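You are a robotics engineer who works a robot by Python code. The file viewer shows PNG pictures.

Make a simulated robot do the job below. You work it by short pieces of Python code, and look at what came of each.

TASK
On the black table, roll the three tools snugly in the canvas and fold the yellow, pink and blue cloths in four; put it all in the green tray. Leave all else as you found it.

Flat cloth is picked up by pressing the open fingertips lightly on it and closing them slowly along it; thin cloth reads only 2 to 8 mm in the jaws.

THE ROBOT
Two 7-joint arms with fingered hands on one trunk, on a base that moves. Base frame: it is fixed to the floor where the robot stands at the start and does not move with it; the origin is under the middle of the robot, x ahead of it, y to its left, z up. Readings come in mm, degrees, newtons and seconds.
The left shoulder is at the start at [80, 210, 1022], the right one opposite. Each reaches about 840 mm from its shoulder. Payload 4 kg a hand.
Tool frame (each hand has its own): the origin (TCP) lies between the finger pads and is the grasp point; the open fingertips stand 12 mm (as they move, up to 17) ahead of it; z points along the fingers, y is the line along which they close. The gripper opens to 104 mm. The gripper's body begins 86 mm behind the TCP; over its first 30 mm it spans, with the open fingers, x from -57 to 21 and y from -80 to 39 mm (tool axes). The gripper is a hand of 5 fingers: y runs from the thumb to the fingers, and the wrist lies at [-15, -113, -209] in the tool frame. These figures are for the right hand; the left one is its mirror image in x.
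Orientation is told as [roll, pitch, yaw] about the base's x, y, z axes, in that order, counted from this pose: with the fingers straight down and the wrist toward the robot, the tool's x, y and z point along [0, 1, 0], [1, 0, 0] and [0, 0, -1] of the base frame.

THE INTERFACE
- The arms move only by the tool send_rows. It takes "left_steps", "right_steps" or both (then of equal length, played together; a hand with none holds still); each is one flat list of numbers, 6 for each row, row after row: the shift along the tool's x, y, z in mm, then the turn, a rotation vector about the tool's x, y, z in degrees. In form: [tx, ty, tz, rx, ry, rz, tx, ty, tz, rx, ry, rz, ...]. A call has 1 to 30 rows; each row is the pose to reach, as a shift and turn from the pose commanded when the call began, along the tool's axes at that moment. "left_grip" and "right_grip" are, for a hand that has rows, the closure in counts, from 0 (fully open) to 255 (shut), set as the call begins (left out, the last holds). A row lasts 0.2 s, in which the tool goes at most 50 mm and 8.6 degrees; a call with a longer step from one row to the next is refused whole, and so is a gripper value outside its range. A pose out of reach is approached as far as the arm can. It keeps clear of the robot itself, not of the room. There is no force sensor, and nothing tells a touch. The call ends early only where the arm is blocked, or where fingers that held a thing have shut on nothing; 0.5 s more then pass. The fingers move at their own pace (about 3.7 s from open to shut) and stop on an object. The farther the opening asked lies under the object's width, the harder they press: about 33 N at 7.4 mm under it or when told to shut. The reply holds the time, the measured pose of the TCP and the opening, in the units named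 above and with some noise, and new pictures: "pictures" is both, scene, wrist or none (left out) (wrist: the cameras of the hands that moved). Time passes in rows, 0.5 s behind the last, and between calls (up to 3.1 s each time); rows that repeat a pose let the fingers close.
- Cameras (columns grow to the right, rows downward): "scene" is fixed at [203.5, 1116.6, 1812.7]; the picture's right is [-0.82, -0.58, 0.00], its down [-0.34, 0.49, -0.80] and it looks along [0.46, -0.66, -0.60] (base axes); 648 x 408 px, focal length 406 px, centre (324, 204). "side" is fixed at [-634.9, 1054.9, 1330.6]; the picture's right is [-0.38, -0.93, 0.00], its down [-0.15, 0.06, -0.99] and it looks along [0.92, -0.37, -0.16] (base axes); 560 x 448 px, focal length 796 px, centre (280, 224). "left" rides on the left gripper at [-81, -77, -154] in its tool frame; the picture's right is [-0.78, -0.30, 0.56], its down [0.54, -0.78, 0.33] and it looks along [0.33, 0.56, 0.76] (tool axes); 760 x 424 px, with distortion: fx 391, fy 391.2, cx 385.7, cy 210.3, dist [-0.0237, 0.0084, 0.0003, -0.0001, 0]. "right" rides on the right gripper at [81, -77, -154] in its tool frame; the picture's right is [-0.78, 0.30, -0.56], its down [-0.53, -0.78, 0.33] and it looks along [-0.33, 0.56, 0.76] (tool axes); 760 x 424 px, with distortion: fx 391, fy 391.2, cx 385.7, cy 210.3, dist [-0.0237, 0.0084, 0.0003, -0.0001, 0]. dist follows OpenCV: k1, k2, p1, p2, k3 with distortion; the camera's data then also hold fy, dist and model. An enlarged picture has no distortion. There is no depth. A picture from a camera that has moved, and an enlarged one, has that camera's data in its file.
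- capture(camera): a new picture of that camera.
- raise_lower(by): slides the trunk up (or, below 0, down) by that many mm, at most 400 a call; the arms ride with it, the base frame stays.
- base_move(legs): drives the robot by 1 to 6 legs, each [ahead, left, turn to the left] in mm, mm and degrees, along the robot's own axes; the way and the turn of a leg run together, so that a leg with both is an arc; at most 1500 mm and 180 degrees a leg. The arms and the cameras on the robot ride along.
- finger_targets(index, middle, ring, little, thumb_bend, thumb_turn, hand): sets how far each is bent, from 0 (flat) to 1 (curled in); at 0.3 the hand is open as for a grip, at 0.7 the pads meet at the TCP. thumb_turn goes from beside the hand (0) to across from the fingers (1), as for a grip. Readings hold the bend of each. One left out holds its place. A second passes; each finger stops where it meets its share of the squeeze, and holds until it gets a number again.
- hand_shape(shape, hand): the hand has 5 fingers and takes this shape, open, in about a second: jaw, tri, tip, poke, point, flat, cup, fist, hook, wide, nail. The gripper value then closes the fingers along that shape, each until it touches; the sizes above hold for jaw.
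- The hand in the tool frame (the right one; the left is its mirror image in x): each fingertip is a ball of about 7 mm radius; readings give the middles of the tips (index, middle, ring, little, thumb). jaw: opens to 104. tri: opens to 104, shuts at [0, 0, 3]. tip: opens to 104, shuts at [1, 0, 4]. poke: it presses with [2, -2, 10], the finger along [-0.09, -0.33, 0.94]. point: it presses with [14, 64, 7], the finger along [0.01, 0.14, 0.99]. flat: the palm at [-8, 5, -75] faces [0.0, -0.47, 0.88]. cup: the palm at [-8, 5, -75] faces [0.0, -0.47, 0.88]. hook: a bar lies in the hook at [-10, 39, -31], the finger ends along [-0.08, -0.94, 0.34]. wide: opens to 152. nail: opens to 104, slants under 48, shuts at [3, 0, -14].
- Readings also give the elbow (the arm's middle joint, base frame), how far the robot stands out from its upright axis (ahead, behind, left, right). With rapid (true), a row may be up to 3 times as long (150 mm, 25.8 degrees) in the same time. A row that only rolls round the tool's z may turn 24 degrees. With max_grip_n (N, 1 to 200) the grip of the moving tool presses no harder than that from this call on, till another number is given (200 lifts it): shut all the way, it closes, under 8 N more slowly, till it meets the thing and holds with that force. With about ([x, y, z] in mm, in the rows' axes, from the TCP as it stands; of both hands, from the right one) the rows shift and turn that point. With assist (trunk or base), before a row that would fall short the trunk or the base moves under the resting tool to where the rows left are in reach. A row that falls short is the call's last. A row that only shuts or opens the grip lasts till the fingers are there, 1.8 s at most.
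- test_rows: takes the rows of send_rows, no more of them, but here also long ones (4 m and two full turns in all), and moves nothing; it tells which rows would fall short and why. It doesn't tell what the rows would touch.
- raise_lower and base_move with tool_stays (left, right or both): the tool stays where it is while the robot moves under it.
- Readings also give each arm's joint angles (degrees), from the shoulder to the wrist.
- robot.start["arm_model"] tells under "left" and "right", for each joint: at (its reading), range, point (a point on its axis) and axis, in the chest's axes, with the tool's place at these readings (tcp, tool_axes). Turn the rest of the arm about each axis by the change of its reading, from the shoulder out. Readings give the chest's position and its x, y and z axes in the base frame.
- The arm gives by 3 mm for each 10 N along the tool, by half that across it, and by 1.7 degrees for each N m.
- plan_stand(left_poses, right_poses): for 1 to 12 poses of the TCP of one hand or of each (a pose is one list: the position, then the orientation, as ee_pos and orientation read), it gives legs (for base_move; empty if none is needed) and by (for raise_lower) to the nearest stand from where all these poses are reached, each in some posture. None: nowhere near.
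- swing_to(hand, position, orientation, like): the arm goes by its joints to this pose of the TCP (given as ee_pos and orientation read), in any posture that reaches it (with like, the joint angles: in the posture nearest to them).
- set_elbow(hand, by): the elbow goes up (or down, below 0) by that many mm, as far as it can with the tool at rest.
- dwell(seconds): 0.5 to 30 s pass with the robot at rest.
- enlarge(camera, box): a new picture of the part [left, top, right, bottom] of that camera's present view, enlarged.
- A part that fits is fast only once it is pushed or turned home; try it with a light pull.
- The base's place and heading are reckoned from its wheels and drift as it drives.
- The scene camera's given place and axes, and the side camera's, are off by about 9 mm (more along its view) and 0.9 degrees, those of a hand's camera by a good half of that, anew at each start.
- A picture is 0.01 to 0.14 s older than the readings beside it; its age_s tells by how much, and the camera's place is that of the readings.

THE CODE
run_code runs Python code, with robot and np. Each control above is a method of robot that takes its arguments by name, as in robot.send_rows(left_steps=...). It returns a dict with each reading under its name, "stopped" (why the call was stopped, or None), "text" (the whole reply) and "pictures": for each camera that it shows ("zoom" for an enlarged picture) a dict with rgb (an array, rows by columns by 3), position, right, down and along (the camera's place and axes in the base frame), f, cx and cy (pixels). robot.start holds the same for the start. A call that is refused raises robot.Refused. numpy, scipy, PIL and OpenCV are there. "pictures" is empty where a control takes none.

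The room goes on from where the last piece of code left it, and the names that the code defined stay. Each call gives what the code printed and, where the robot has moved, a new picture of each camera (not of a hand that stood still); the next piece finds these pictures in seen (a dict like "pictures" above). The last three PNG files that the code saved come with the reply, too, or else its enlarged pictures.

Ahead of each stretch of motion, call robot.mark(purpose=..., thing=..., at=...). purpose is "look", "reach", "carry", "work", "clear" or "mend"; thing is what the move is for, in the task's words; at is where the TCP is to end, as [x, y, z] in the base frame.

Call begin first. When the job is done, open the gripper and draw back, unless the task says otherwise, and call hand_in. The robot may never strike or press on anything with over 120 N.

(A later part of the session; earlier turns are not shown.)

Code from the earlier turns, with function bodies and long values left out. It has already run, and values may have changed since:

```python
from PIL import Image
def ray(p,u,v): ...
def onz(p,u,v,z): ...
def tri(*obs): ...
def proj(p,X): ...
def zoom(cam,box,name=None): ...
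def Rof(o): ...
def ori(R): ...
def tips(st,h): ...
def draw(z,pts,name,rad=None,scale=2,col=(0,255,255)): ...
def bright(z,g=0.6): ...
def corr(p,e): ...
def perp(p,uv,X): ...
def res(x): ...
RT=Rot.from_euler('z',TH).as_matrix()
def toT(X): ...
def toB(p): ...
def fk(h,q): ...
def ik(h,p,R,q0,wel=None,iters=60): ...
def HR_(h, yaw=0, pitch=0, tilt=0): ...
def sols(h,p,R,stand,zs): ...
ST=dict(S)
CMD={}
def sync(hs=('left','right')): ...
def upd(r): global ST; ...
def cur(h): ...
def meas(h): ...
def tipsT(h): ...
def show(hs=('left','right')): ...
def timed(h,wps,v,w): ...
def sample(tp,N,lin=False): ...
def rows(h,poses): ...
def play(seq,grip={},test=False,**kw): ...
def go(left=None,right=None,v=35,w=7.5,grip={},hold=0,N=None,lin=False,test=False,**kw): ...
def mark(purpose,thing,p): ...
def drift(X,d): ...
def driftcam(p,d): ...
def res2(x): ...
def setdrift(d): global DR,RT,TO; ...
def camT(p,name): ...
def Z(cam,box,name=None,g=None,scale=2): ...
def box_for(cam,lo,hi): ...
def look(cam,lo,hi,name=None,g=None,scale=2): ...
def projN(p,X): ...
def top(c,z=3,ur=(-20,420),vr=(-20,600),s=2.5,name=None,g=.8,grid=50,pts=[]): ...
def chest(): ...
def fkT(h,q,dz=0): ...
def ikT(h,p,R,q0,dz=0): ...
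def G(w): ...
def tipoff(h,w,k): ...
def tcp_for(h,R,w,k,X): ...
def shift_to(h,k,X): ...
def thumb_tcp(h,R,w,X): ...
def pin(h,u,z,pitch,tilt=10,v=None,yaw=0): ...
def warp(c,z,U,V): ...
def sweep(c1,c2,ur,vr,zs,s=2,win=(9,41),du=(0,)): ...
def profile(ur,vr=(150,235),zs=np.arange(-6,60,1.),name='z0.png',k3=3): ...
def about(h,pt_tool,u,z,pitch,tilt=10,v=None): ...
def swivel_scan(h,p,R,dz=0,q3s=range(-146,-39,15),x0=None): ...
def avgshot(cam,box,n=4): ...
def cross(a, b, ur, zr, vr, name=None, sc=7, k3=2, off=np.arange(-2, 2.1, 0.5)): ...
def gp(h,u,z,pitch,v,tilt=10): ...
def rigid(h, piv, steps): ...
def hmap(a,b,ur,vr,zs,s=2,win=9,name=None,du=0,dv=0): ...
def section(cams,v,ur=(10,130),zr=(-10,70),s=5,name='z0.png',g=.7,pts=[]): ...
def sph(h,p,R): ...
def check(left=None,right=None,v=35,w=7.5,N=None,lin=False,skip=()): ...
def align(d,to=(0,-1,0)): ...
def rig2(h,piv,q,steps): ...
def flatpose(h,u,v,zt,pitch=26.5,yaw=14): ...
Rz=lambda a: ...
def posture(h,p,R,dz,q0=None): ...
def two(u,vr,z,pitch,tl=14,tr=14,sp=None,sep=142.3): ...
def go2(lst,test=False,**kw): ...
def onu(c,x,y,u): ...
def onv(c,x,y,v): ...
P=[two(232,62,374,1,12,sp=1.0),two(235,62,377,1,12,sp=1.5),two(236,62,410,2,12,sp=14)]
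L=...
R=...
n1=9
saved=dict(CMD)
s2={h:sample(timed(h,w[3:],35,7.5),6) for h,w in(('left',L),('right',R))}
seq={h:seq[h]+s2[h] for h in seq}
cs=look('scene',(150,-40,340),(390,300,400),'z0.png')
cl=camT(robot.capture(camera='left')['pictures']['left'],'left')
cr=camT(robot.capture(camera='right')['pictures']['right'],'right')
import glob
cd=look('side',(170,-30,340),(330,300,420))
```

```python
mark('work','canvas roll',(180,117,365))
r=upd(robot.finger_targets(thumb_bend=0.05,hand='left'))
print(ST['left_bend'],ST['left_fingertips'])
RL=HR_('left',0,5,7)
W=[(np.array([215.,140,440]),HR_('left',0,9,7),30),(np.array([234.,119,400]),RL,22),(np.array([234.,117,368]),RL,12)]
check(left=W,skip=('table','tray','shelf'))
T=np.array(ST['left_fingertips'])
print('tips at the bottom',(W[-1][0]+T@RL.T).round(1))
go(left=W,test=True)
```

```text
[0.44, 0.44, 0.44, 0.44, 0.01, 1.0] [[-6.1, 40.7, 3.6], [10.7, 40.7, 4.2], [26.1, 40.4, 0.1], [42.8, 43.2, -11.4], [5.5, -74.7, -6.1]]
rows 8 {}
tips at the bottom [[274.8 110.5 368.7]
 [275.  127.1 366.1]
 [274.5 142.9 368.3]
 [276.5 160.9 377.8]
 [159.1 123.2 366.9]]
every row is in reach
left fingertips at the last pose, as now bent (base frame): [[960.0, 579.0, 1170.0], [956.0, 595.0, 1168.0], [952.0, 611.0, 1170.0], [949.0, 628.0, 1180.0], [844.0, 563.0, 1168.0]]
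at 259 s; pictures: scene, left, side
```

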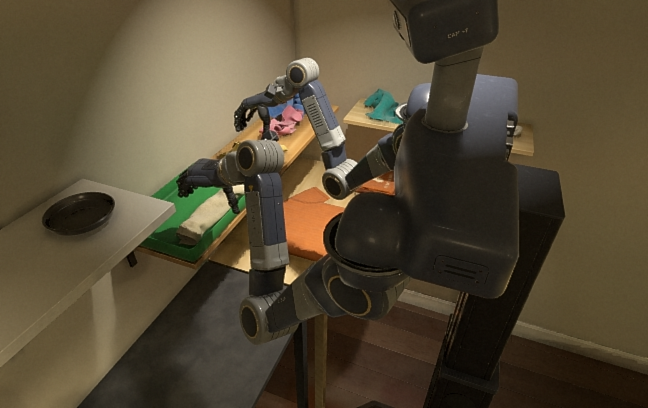

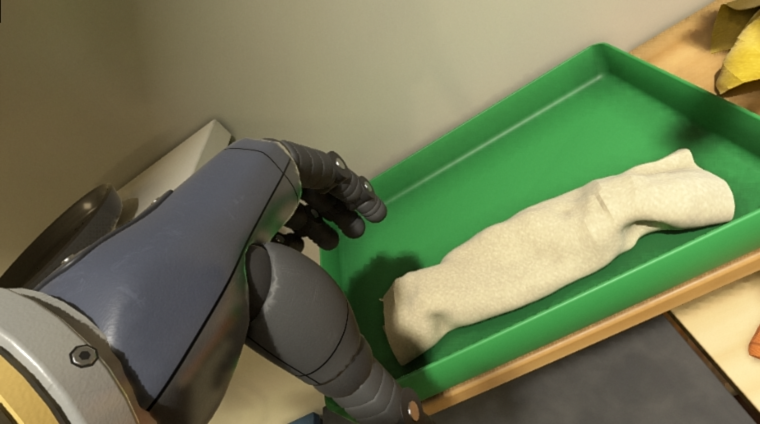

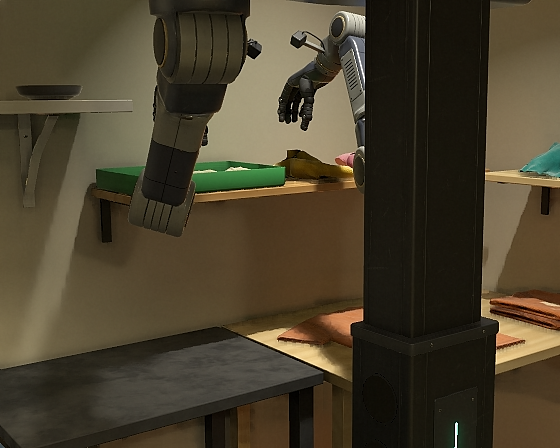

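```python
r=upd(robot.finger_targets(thumb_turn=0.0,thumb_bend=0.05,hand='left'))
print(ST['left_bend'],ST['left_fingertips'])
W0=[(np.array([215.,140,445]),HR_('left',0,9,7),22),(np.array([234.,120,412]),RL,14)]
go(left=W0)
print(ST['left_bend'],ST['left_fingertips'])
T=np.array(ST['left_fingertips'])
print('tips at the bottom',(np.array([234.,117,366])+T@RL.T).round(1))
show(['left'])
cy=look('scene',(150,-310,340),(400,-60,420),'z1.png')
```

```text
[0.44, 0.44, 0.44, 0.44, 0.01, 0.73] [[-6.1, 40.7, 3.6], [10.7, 40.7, 4.2], [26.1, 40.4, 0.1], [42.8, 43.2, -11.4], [-39.5, -78.0, -12.8]]
[0.44, 0.44, 0.44, 0.44, 0.05, 0.25] [[-6.1, 40.7, 3.6], [10.7, 40.7, 4.2], [26.1, 40.4, 0.1], [42.8, 43.2, -11.4], [-95.3, -60.5, -56.2]]
tips at the bottom [[274.8 110.5 366.7]
 [275.  127.1 364.1]
 [274.5 142.9 366.3]
 [276.5 160.9 375.8]
 [167.9  29.3 427.9]]
left t 262.6 pos [232.9 120.5 413.4] err [-1.1  0.5  1.4] rot err [0.1 0.2 0.1] open 132.0 elbow [-46. 338. 413.] q [-21.  54. -22.  78.  -3. -92.  41.]
at 263 s; pictures: scene, left, side, z1.png
```

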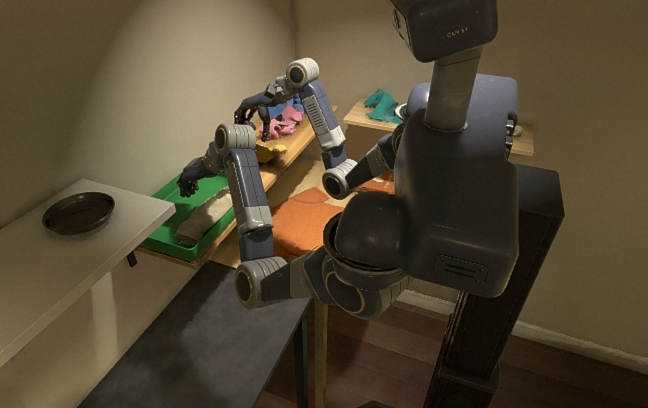

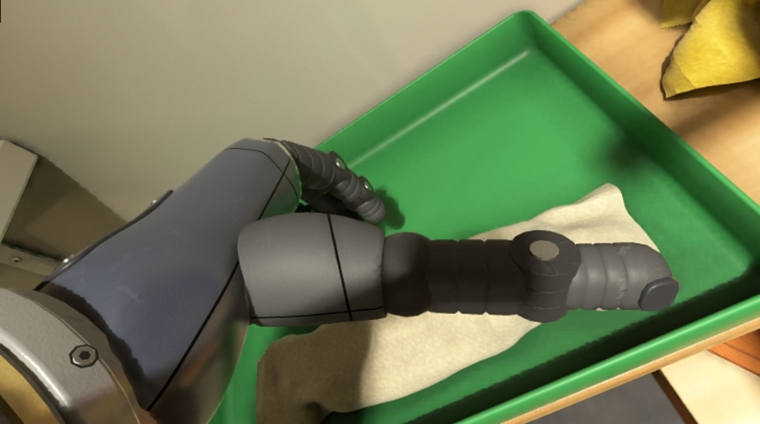

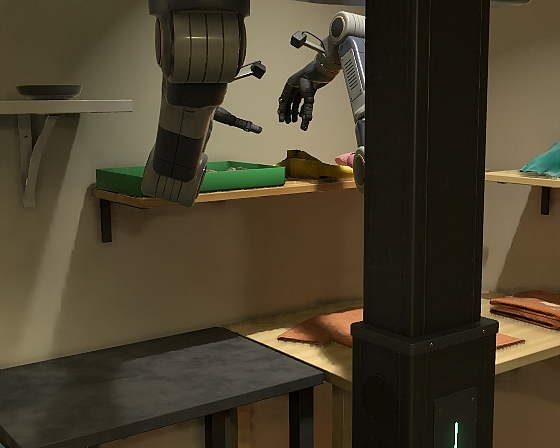

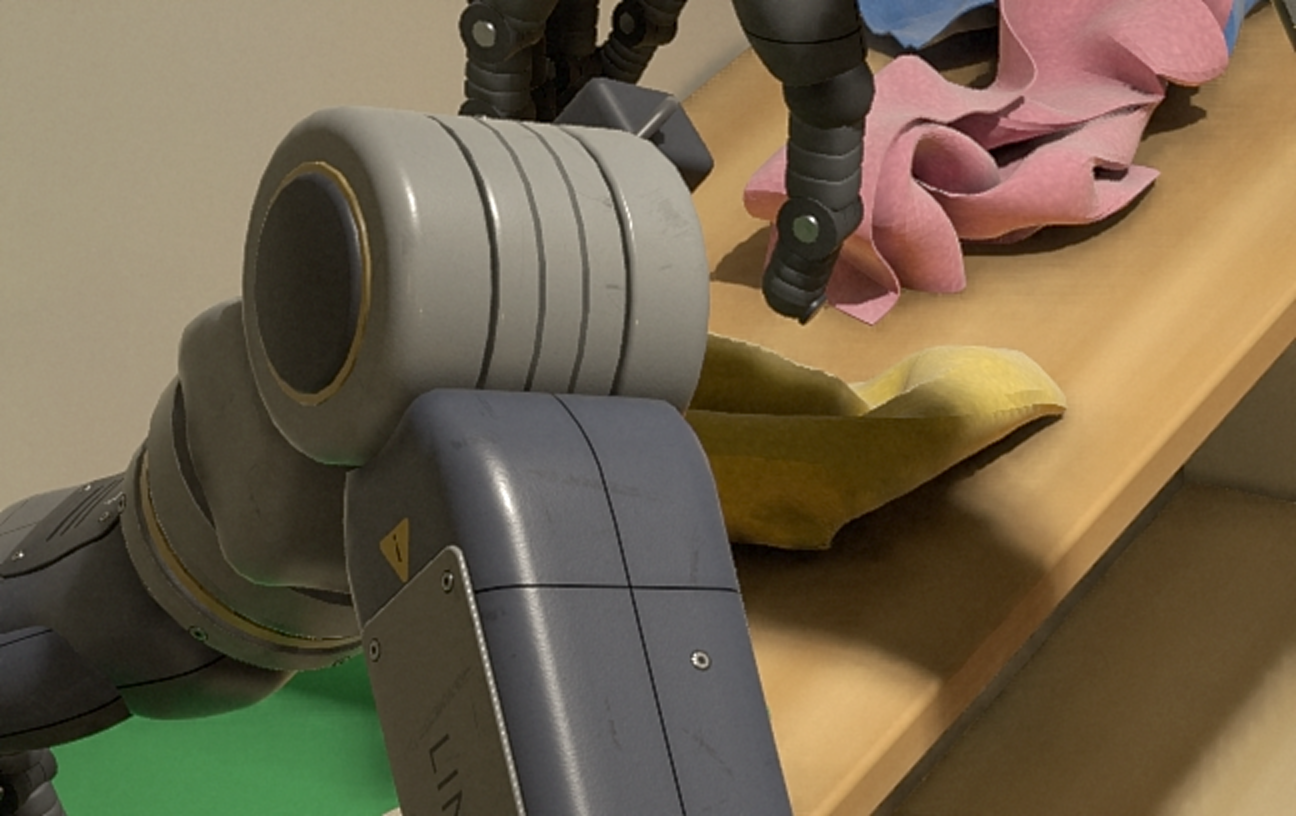

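```python
W=[(np.array([234.,118,380]),RL,16),(np.array([229.,118,364.5]),RL,9),(np.array([205.,118,364.5]),RL,10),(np.array([182.,118,364.5]),RL,7)]
mark('work','canvas roll',W[-1][0])
go(left=W)
show(['left']);print(tipsT('left').round(1))
cs=look('scene',(150,-40,340),(390,300,400),'z0.png')
cl=camT(robot.capture(camera='left')['pictures']['left'],'left')
a=top(cl,z=366,ur=(150,400),vr=(-50,310),s=3,grid=20,name='z1.png')
```

```text
left t 265.0 pos [181.3 118.  367. ] err [-0.7  0.   2.5] rot err [0.  0.  0.1] open 146.6 elbow [-85. 350. 371.] q [-22.  43. -25.  88.  -8. -93.  45.]
[[222.1 111.6 367.7]
 [223.9 127.4 365.4]
 [223.3 145.8 367.3]
 [221.6 162.2 377.1]
 [128.1  23.  463.6]]
at 265 s; pictures: scene, left, side, z0.png, z1.png
```

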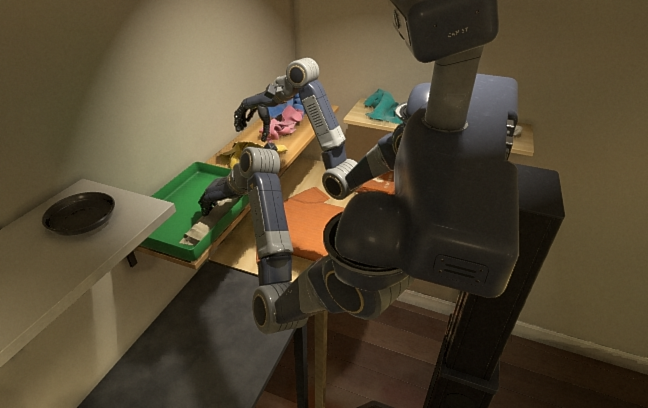

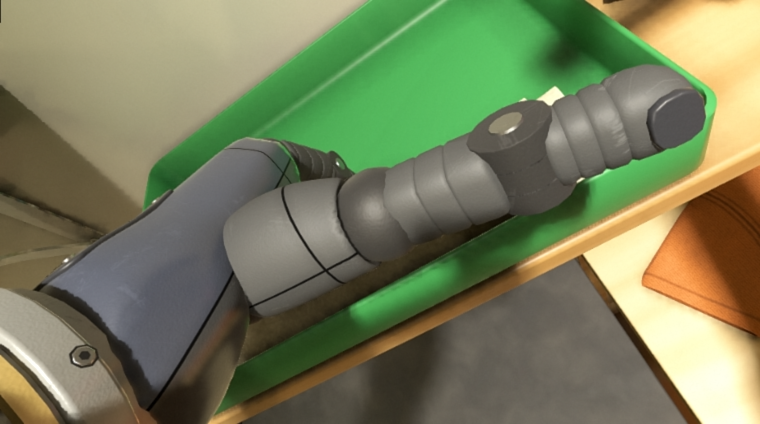

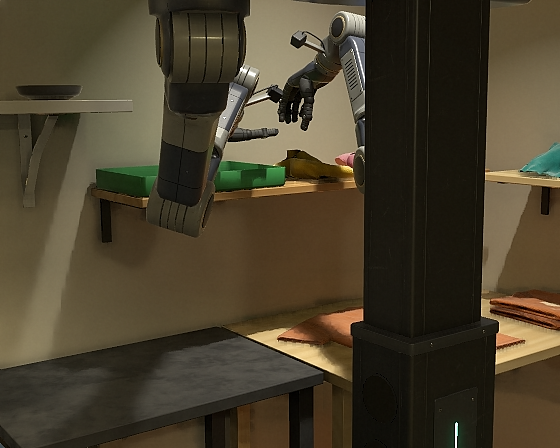

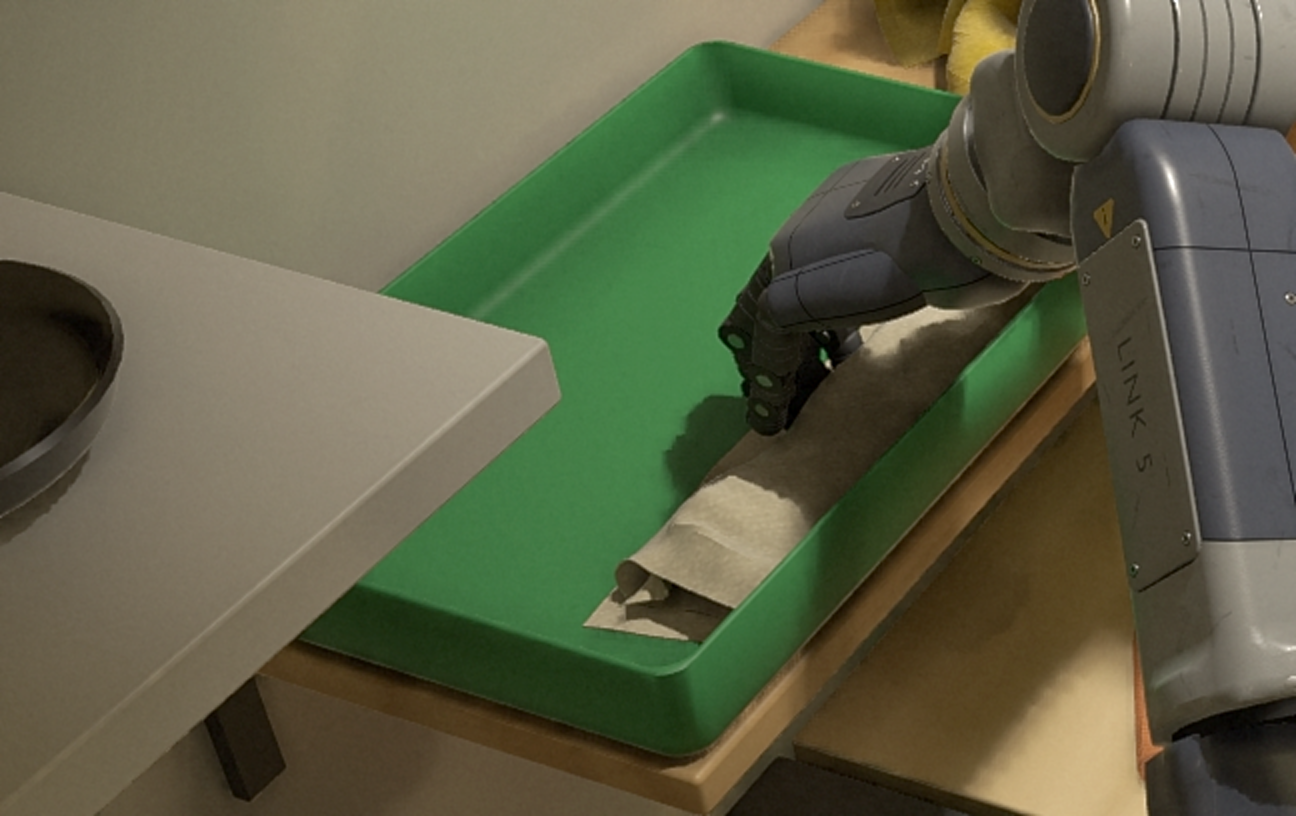

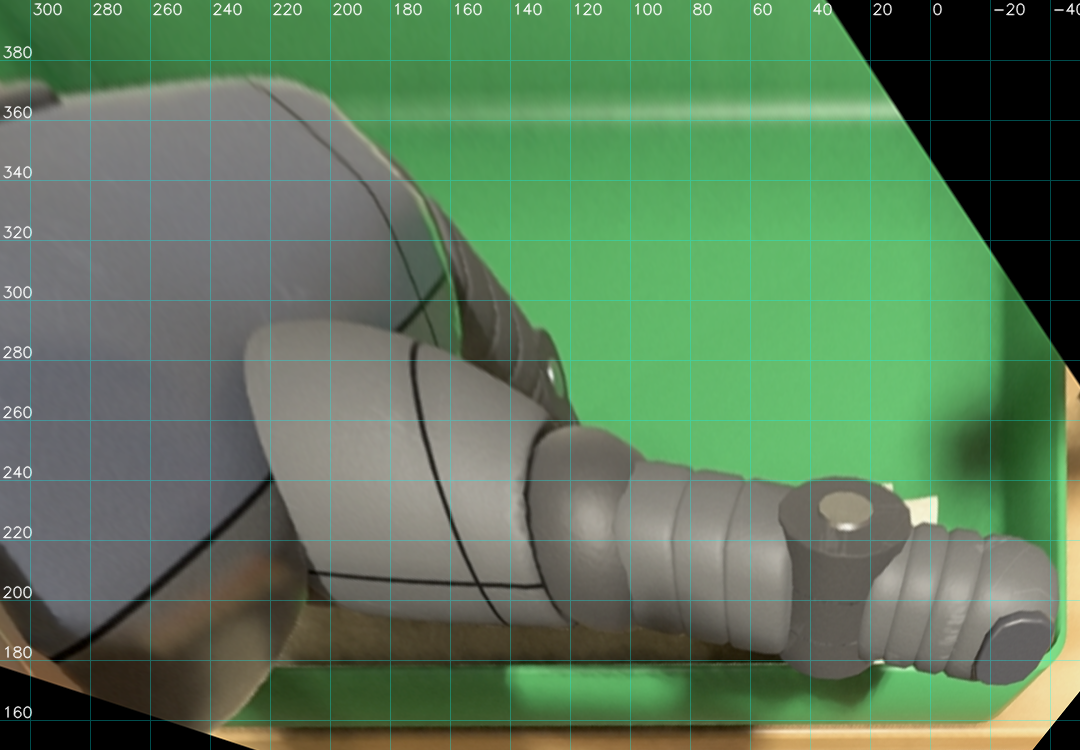

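```python
W=[(np.array([192.,118,372]),RL,8),(np.array([190.,124,410]),RL,20),(np.array([150.,150,440]),HR_('left',0,14,12),30)]
mark('clear','canvas roll',W[-1][0])
go(left=W)
upd(robot.hand_shape(shape='tri',hand='left'));upd(robot.hand_shape(shape='tri',hand='right'))
cl=camT(robot.capture(camera='left')['pictures']['left'],'left'); cl_roll=cl
a=top(cl,z=366,ur=(150,400),vr=(-50,310),s=3,grid=20,name='z0.png')
W=[(np.array([75.,205,415]),HR_('left',0,20,20),40),(np.array([45.,290,290]),HR_('left',0,18,35),45),(np.array([45.,320,190]),HR_('left',0,15,50),45)]
check(left=W)
go(left=W,test=True)
```

```text
rows 9 {}
every row is in reach
left fingertips at the last pose, as now bent (base frame): [[742.0, 734.0, 1011.0], [744.0, 744.0, 998.0], [663.0, 782.0, 1005.0], [660.0, 794.0, 1001.0], [632.0, 714.0, 975.0]]
at 269 s; pictures: scene, right, left, side, z0.png
```

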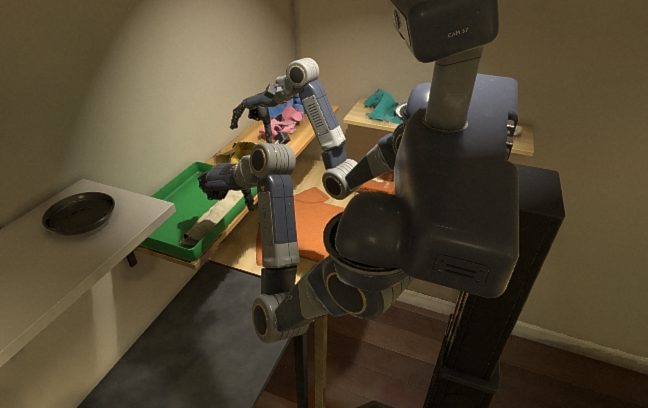

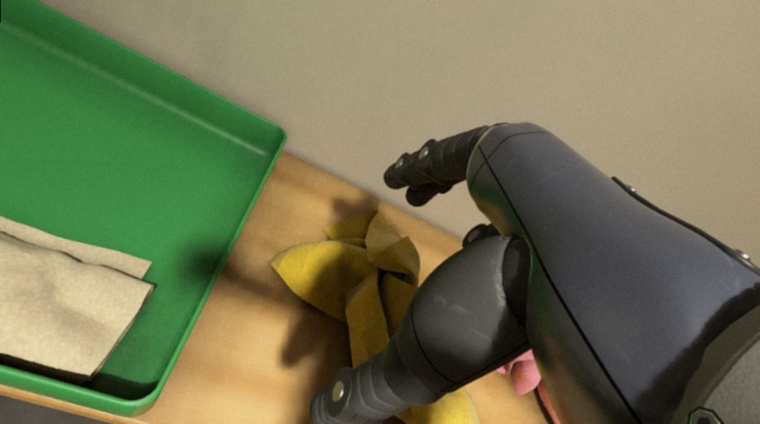

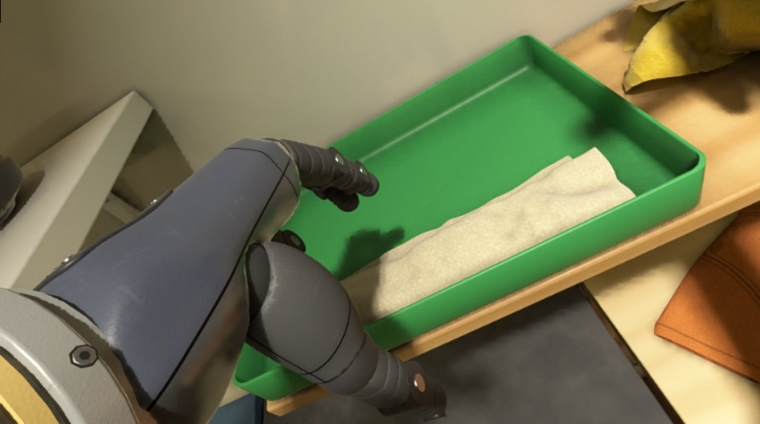

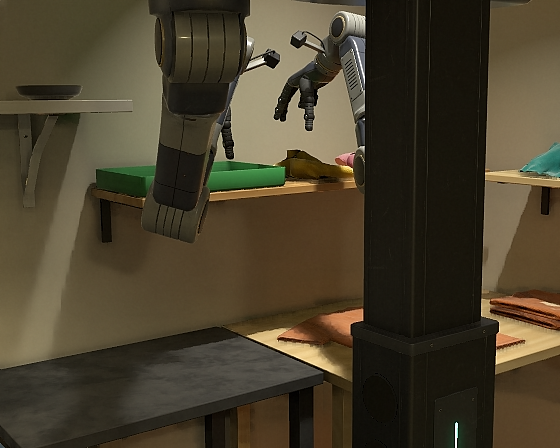

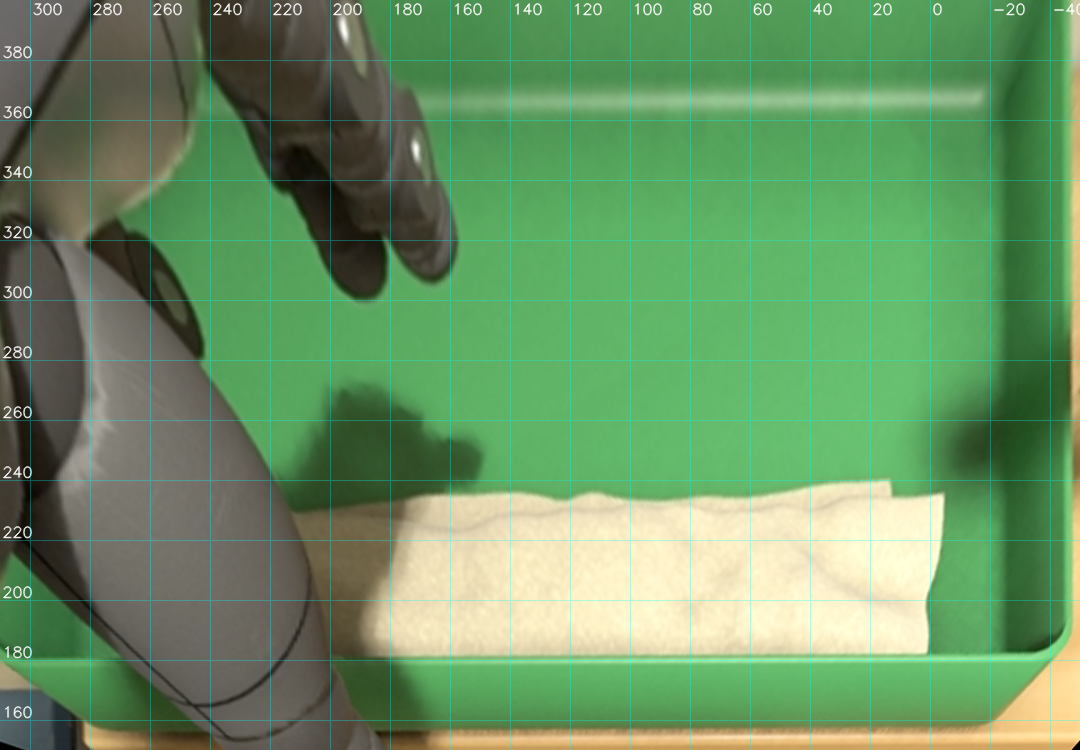

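```python
cr=camT(robot.capture(camera='right')['pictures']['right'],'right')
zr=Z('right',(0,180,260,424),'z1.png')
zl=Z('left',(340,110,700,350),'z2.png')
cs=look('scene',(150,-40,340),(390,300,400))
a=top(zr,z=355,ur=(150,270),vr=(-50,310),s=3,grid=20);b=top(zl,z=355,ur=(150,270),vr=(-50,310),s=3,grid=20);c=top(cs,z=355,ur=(150,270),vr=(-50,310),s=3,grid=20)
Image.fromarray(np.vstack([a,b,c])).save('z0.png')
print(zr['position'],zl['position'])
```

```text
[126.9 -37.1 627.8] [ 29.3 100.9 590.7]
at 273 s; pictures: z1.png, z2.png, z0.png
```

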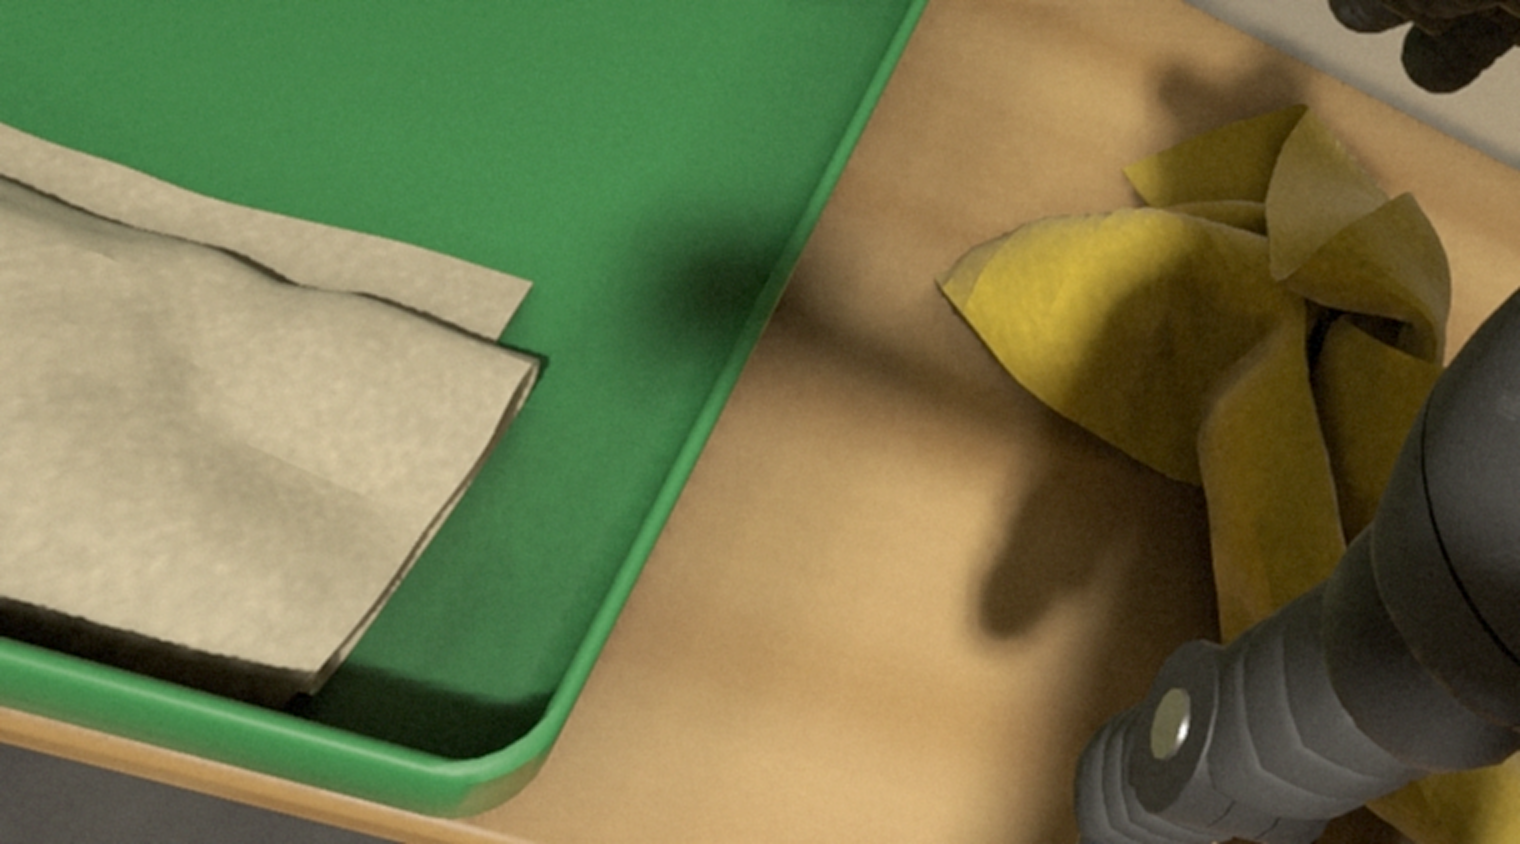

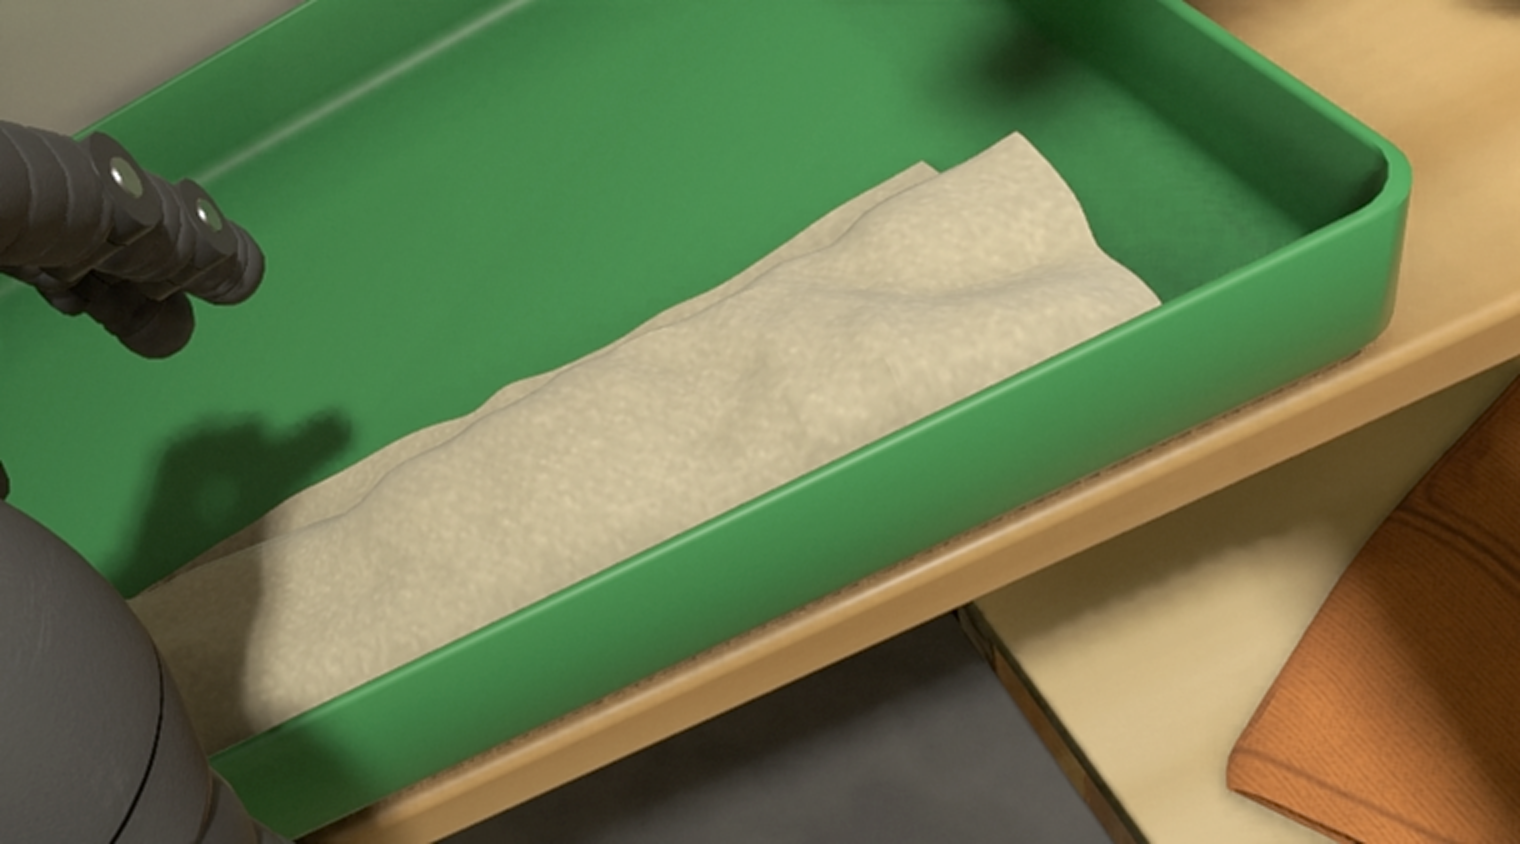

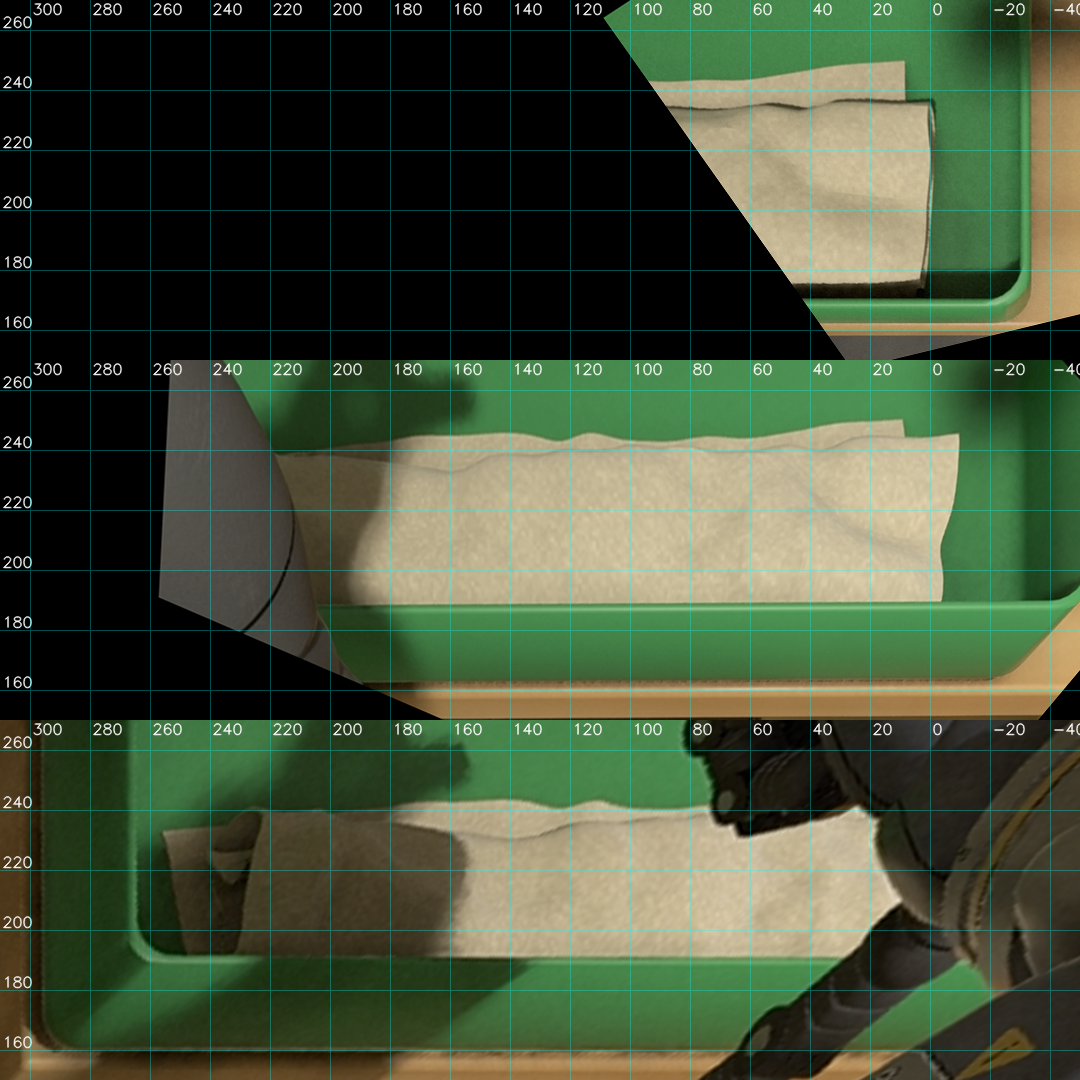

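```python
mark('mend','canvas roll',(185,70,370))
upd(robot.hand_shape(shape='jaw',hand='left'));upd(robot.hand_shape(shape='jaw',hand='right'))
def midtip(h,u,v,z,yaw=10,pitch=10,tilt=8,w=80,sp=None):
    s=1 if h=='right' else -1;R=HR_(h,yaw,pitch,tilt)
    p=np.array([u,v,z],float)-R@np.array([-11*s,w/2+7,4.])
    return (p,R) if sp is None else (p,R,sp)
VM={'left':212,'right':60}
for h in VM:
    s=1 if h=='right' else -1;p,R=midtip(h,186,VM[h],375)
    print(h,(p+np.array([[6*s,47,3.6],[-11*s,47,4],[-28*s,47.5,0],[-43*s,48,-13],[0,-48,3]])@R.T).round(1))
W={'left':[midtip('left',196,212,432,sp=15),midtip('left',187,212,400,sp=14),midtip('left',186,212,385,sp=8)],
   'right':[midtip('right',235,10,470,5,10,8,sp=35),midtip('right',192,58,425,sp=25),midtip('right',187,60,400,sp=14),midtip('right',186,60,385,sp=8)]}
check(left=W['left'],right=W['right'],skip=('tray',))
go(left=W['left'],right=W['right'],test=True)
```

```text
left [[182.6 195.6 377.7]
 [186.  212.  375. ]
 [189.2 229.1 376.7]
 [190.8 245.7 387.4]
 [ 91.6 217.7 361. ]]
right [[182.6  76.4 377.7]
 [186.   60.  375. ]
 [189.2  42.9 376.7]
 [190.8  26.3 387.4]
 [ 91.6  54.3 361. ]]
rows 11 {'hands': (20, 9, (0, 0)), 'l shelf': (32, 10, 12), 'l upper': (37, 4, 6), 'r shelf': (32, 10, 12)}
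every row is in reach
left fingertips at the last pose, as now bent (base frame): [[861.0, 641.0, 1193.0], [861.0, 657.0, 1189.0], [861.0, 675.0, 1190.0], [853.0, 692.0, 1206.0], [745.0, 639.0, 1172.0]]
right fingertips at the last pose, as now bent (base frame): [[891.0, 529.0, 1192.0], [898.0, 514.0, 1188.0], [898.0, 496.0, 1188.0], [902.0, 477.0, 1201.0], [786.0, 476.0, 1172.0]]
at 275 s; pictures: scene, side
```

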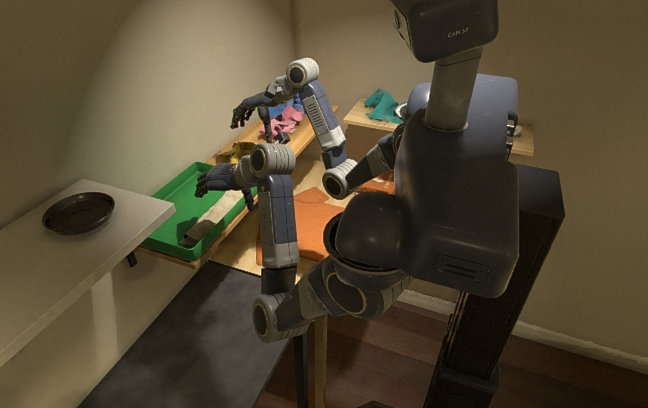

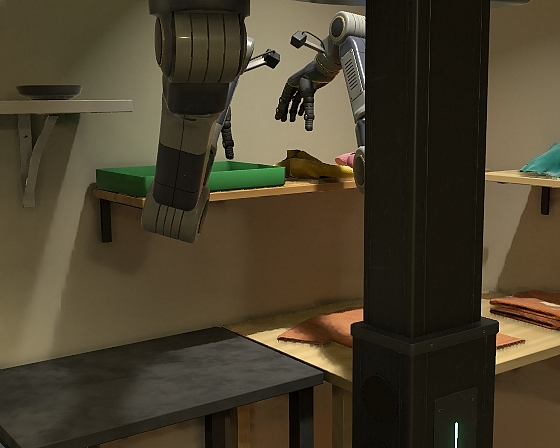

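```python
for h in W: W[h].append(midtip(h,187,VM[h],372,sp=6))
go(left=W['left'],right=W['right'],grip={'left':G(80),'right':G(80)},max_grip_n=25)
show()
for h in('left','right'): print(h,tipsT(h).round(1))
cl=camT(robot.capture(camera='left')['pictures']['left'],'left'); cr=camT(robot.capture(camera='right')['pictures']['right'],'right')
a=top(cl,z=355,ur=(150,290),vr=(-50,310),s=3,grid=20);b=top(cr,z=355,ur=(150,290),vr=(-50,310),s=3,grid=20)
Image.fromarray(np.vstack([a,b])).save('z0.png')
```

```text
left t 279.7 pos [136.9 210.9 372.8] err [-1.8  0.9  3.6] rot err [-0.1 -0.6  0.2] open 82.0 elbow [-150.  408.  325.] q [ -7.  26. -24. 113.  -1. -90.  25.]
right t 279.7 pos [139.1  62.1 373.4] err [0.4 0.1 4.2] rot err [-0.  -0.5 -0. ] open 82.0 elbow [-180.  -30.  314.] q [ 13.  20. -14. 120.  16. -92.   3.]
left [[182.5 196.1 378.1]
 [185.9 212.6 375.5]
 [190.1 230.5 377.9]
 [189.8 247.1 389.5]
 [ 90.4 218.9 360.4]]
right [[186.1  76.6 378.7]
 [188.7  59.9 377.3]
 [191.4  43.2 377.2]
 [190.4  26.3 389.3]
 [ 91.6  54.1 362.3]]
at 280 s; pictures: scene, right, left, side, z0.png
```

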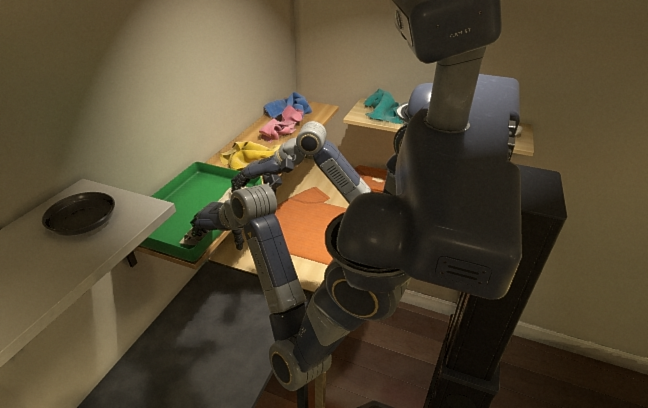

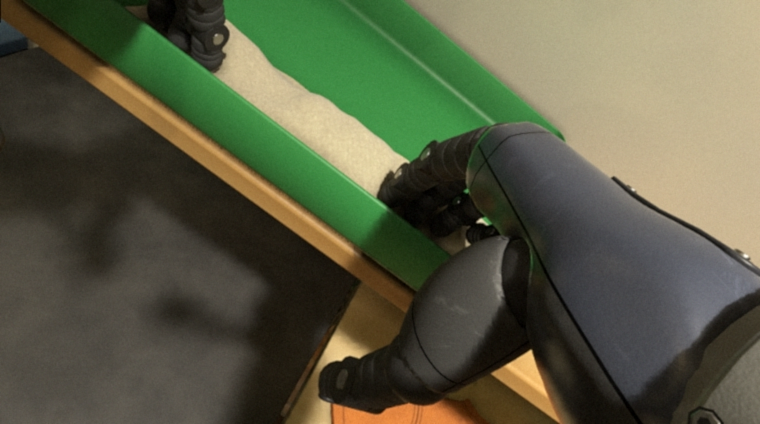

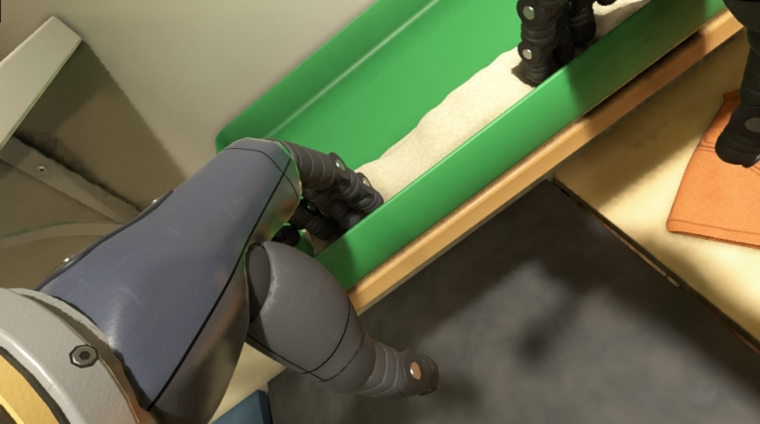

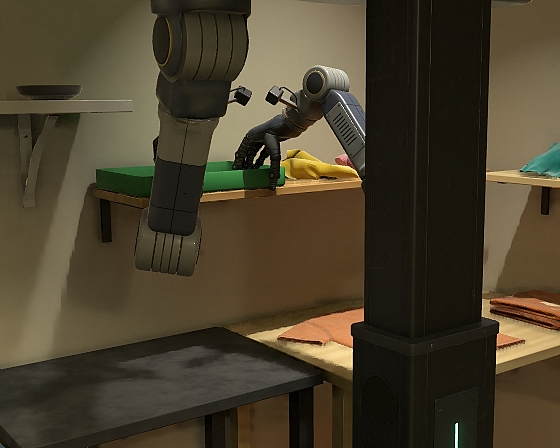

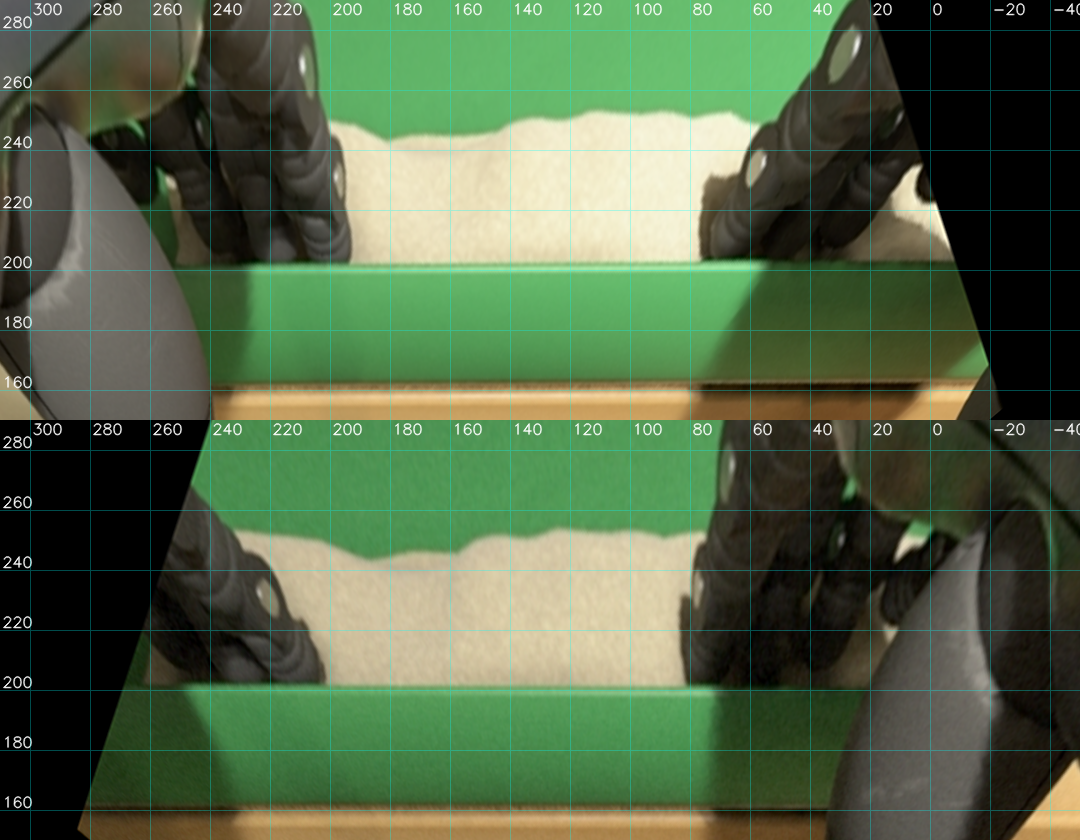

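```python
W={'left':[midtip('left',207,212,372,sp=9),midtip('left',226,212,372.5,sp=9)],'right':[midtip('right',211,60,372.5,sp=9),midtip('right',234,60,373,sp=9)]}
go(left=W['left'],right=W['right'])
show()
for h in('left','right'): print(h,tipsT(h).round(1))
cl=camT(robot.capture(camera='left')['pictures']['left'],'left'); cr=camT(robot.capture(camera='right')['pictures']['right'],'right')
cs=look('scene',(150,-40,340),(390,300,400),'z1.png')
a=top(cl,z=355,ur=(150,290),vr=(-50,310),s=3,grid=20);b=top(cr,z=355,ur=(150,290),vr=(-50,310),s=3,grid=20)
Image.fromarray(np.vstack([a,b])).save('z0.png')
```

```text
left t 281.5 pos [176.8 211.1 373.1] err [-0.9  1.1  3.4] rot err [-0.  -0.6  0.3] open 82.2 elbow [-128.  406.  336.] q [ -7.  31. -22. 105.   2. -86.  24.]
right t 281.5 pos [185.8  62.3 372.6] err [0.2 0.3 2.4] rot err [-0.1 -0.  -0. ] open 81.6 elbow [-146.  -35.  326.] q [ 12.  27. -14. 110.  17. -89.   3.]
left [[222.4 196.5 378.4]
 [225.7 212.9 375.8]
 [228.7 230.4 378.1]
 [229.6 247.5 389.9]
 [130.3 219.1 360.7]]
right [[232.9  76.9 377.5]
 [233.9  60.4 375.6]
 [238.7  44.1 377.2]
 [237.3  26.5 388.2]
 [138.2  54.3 361.9]]
at 281 s; pictures: scene, right, left, side, z1.png, z0.png
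```

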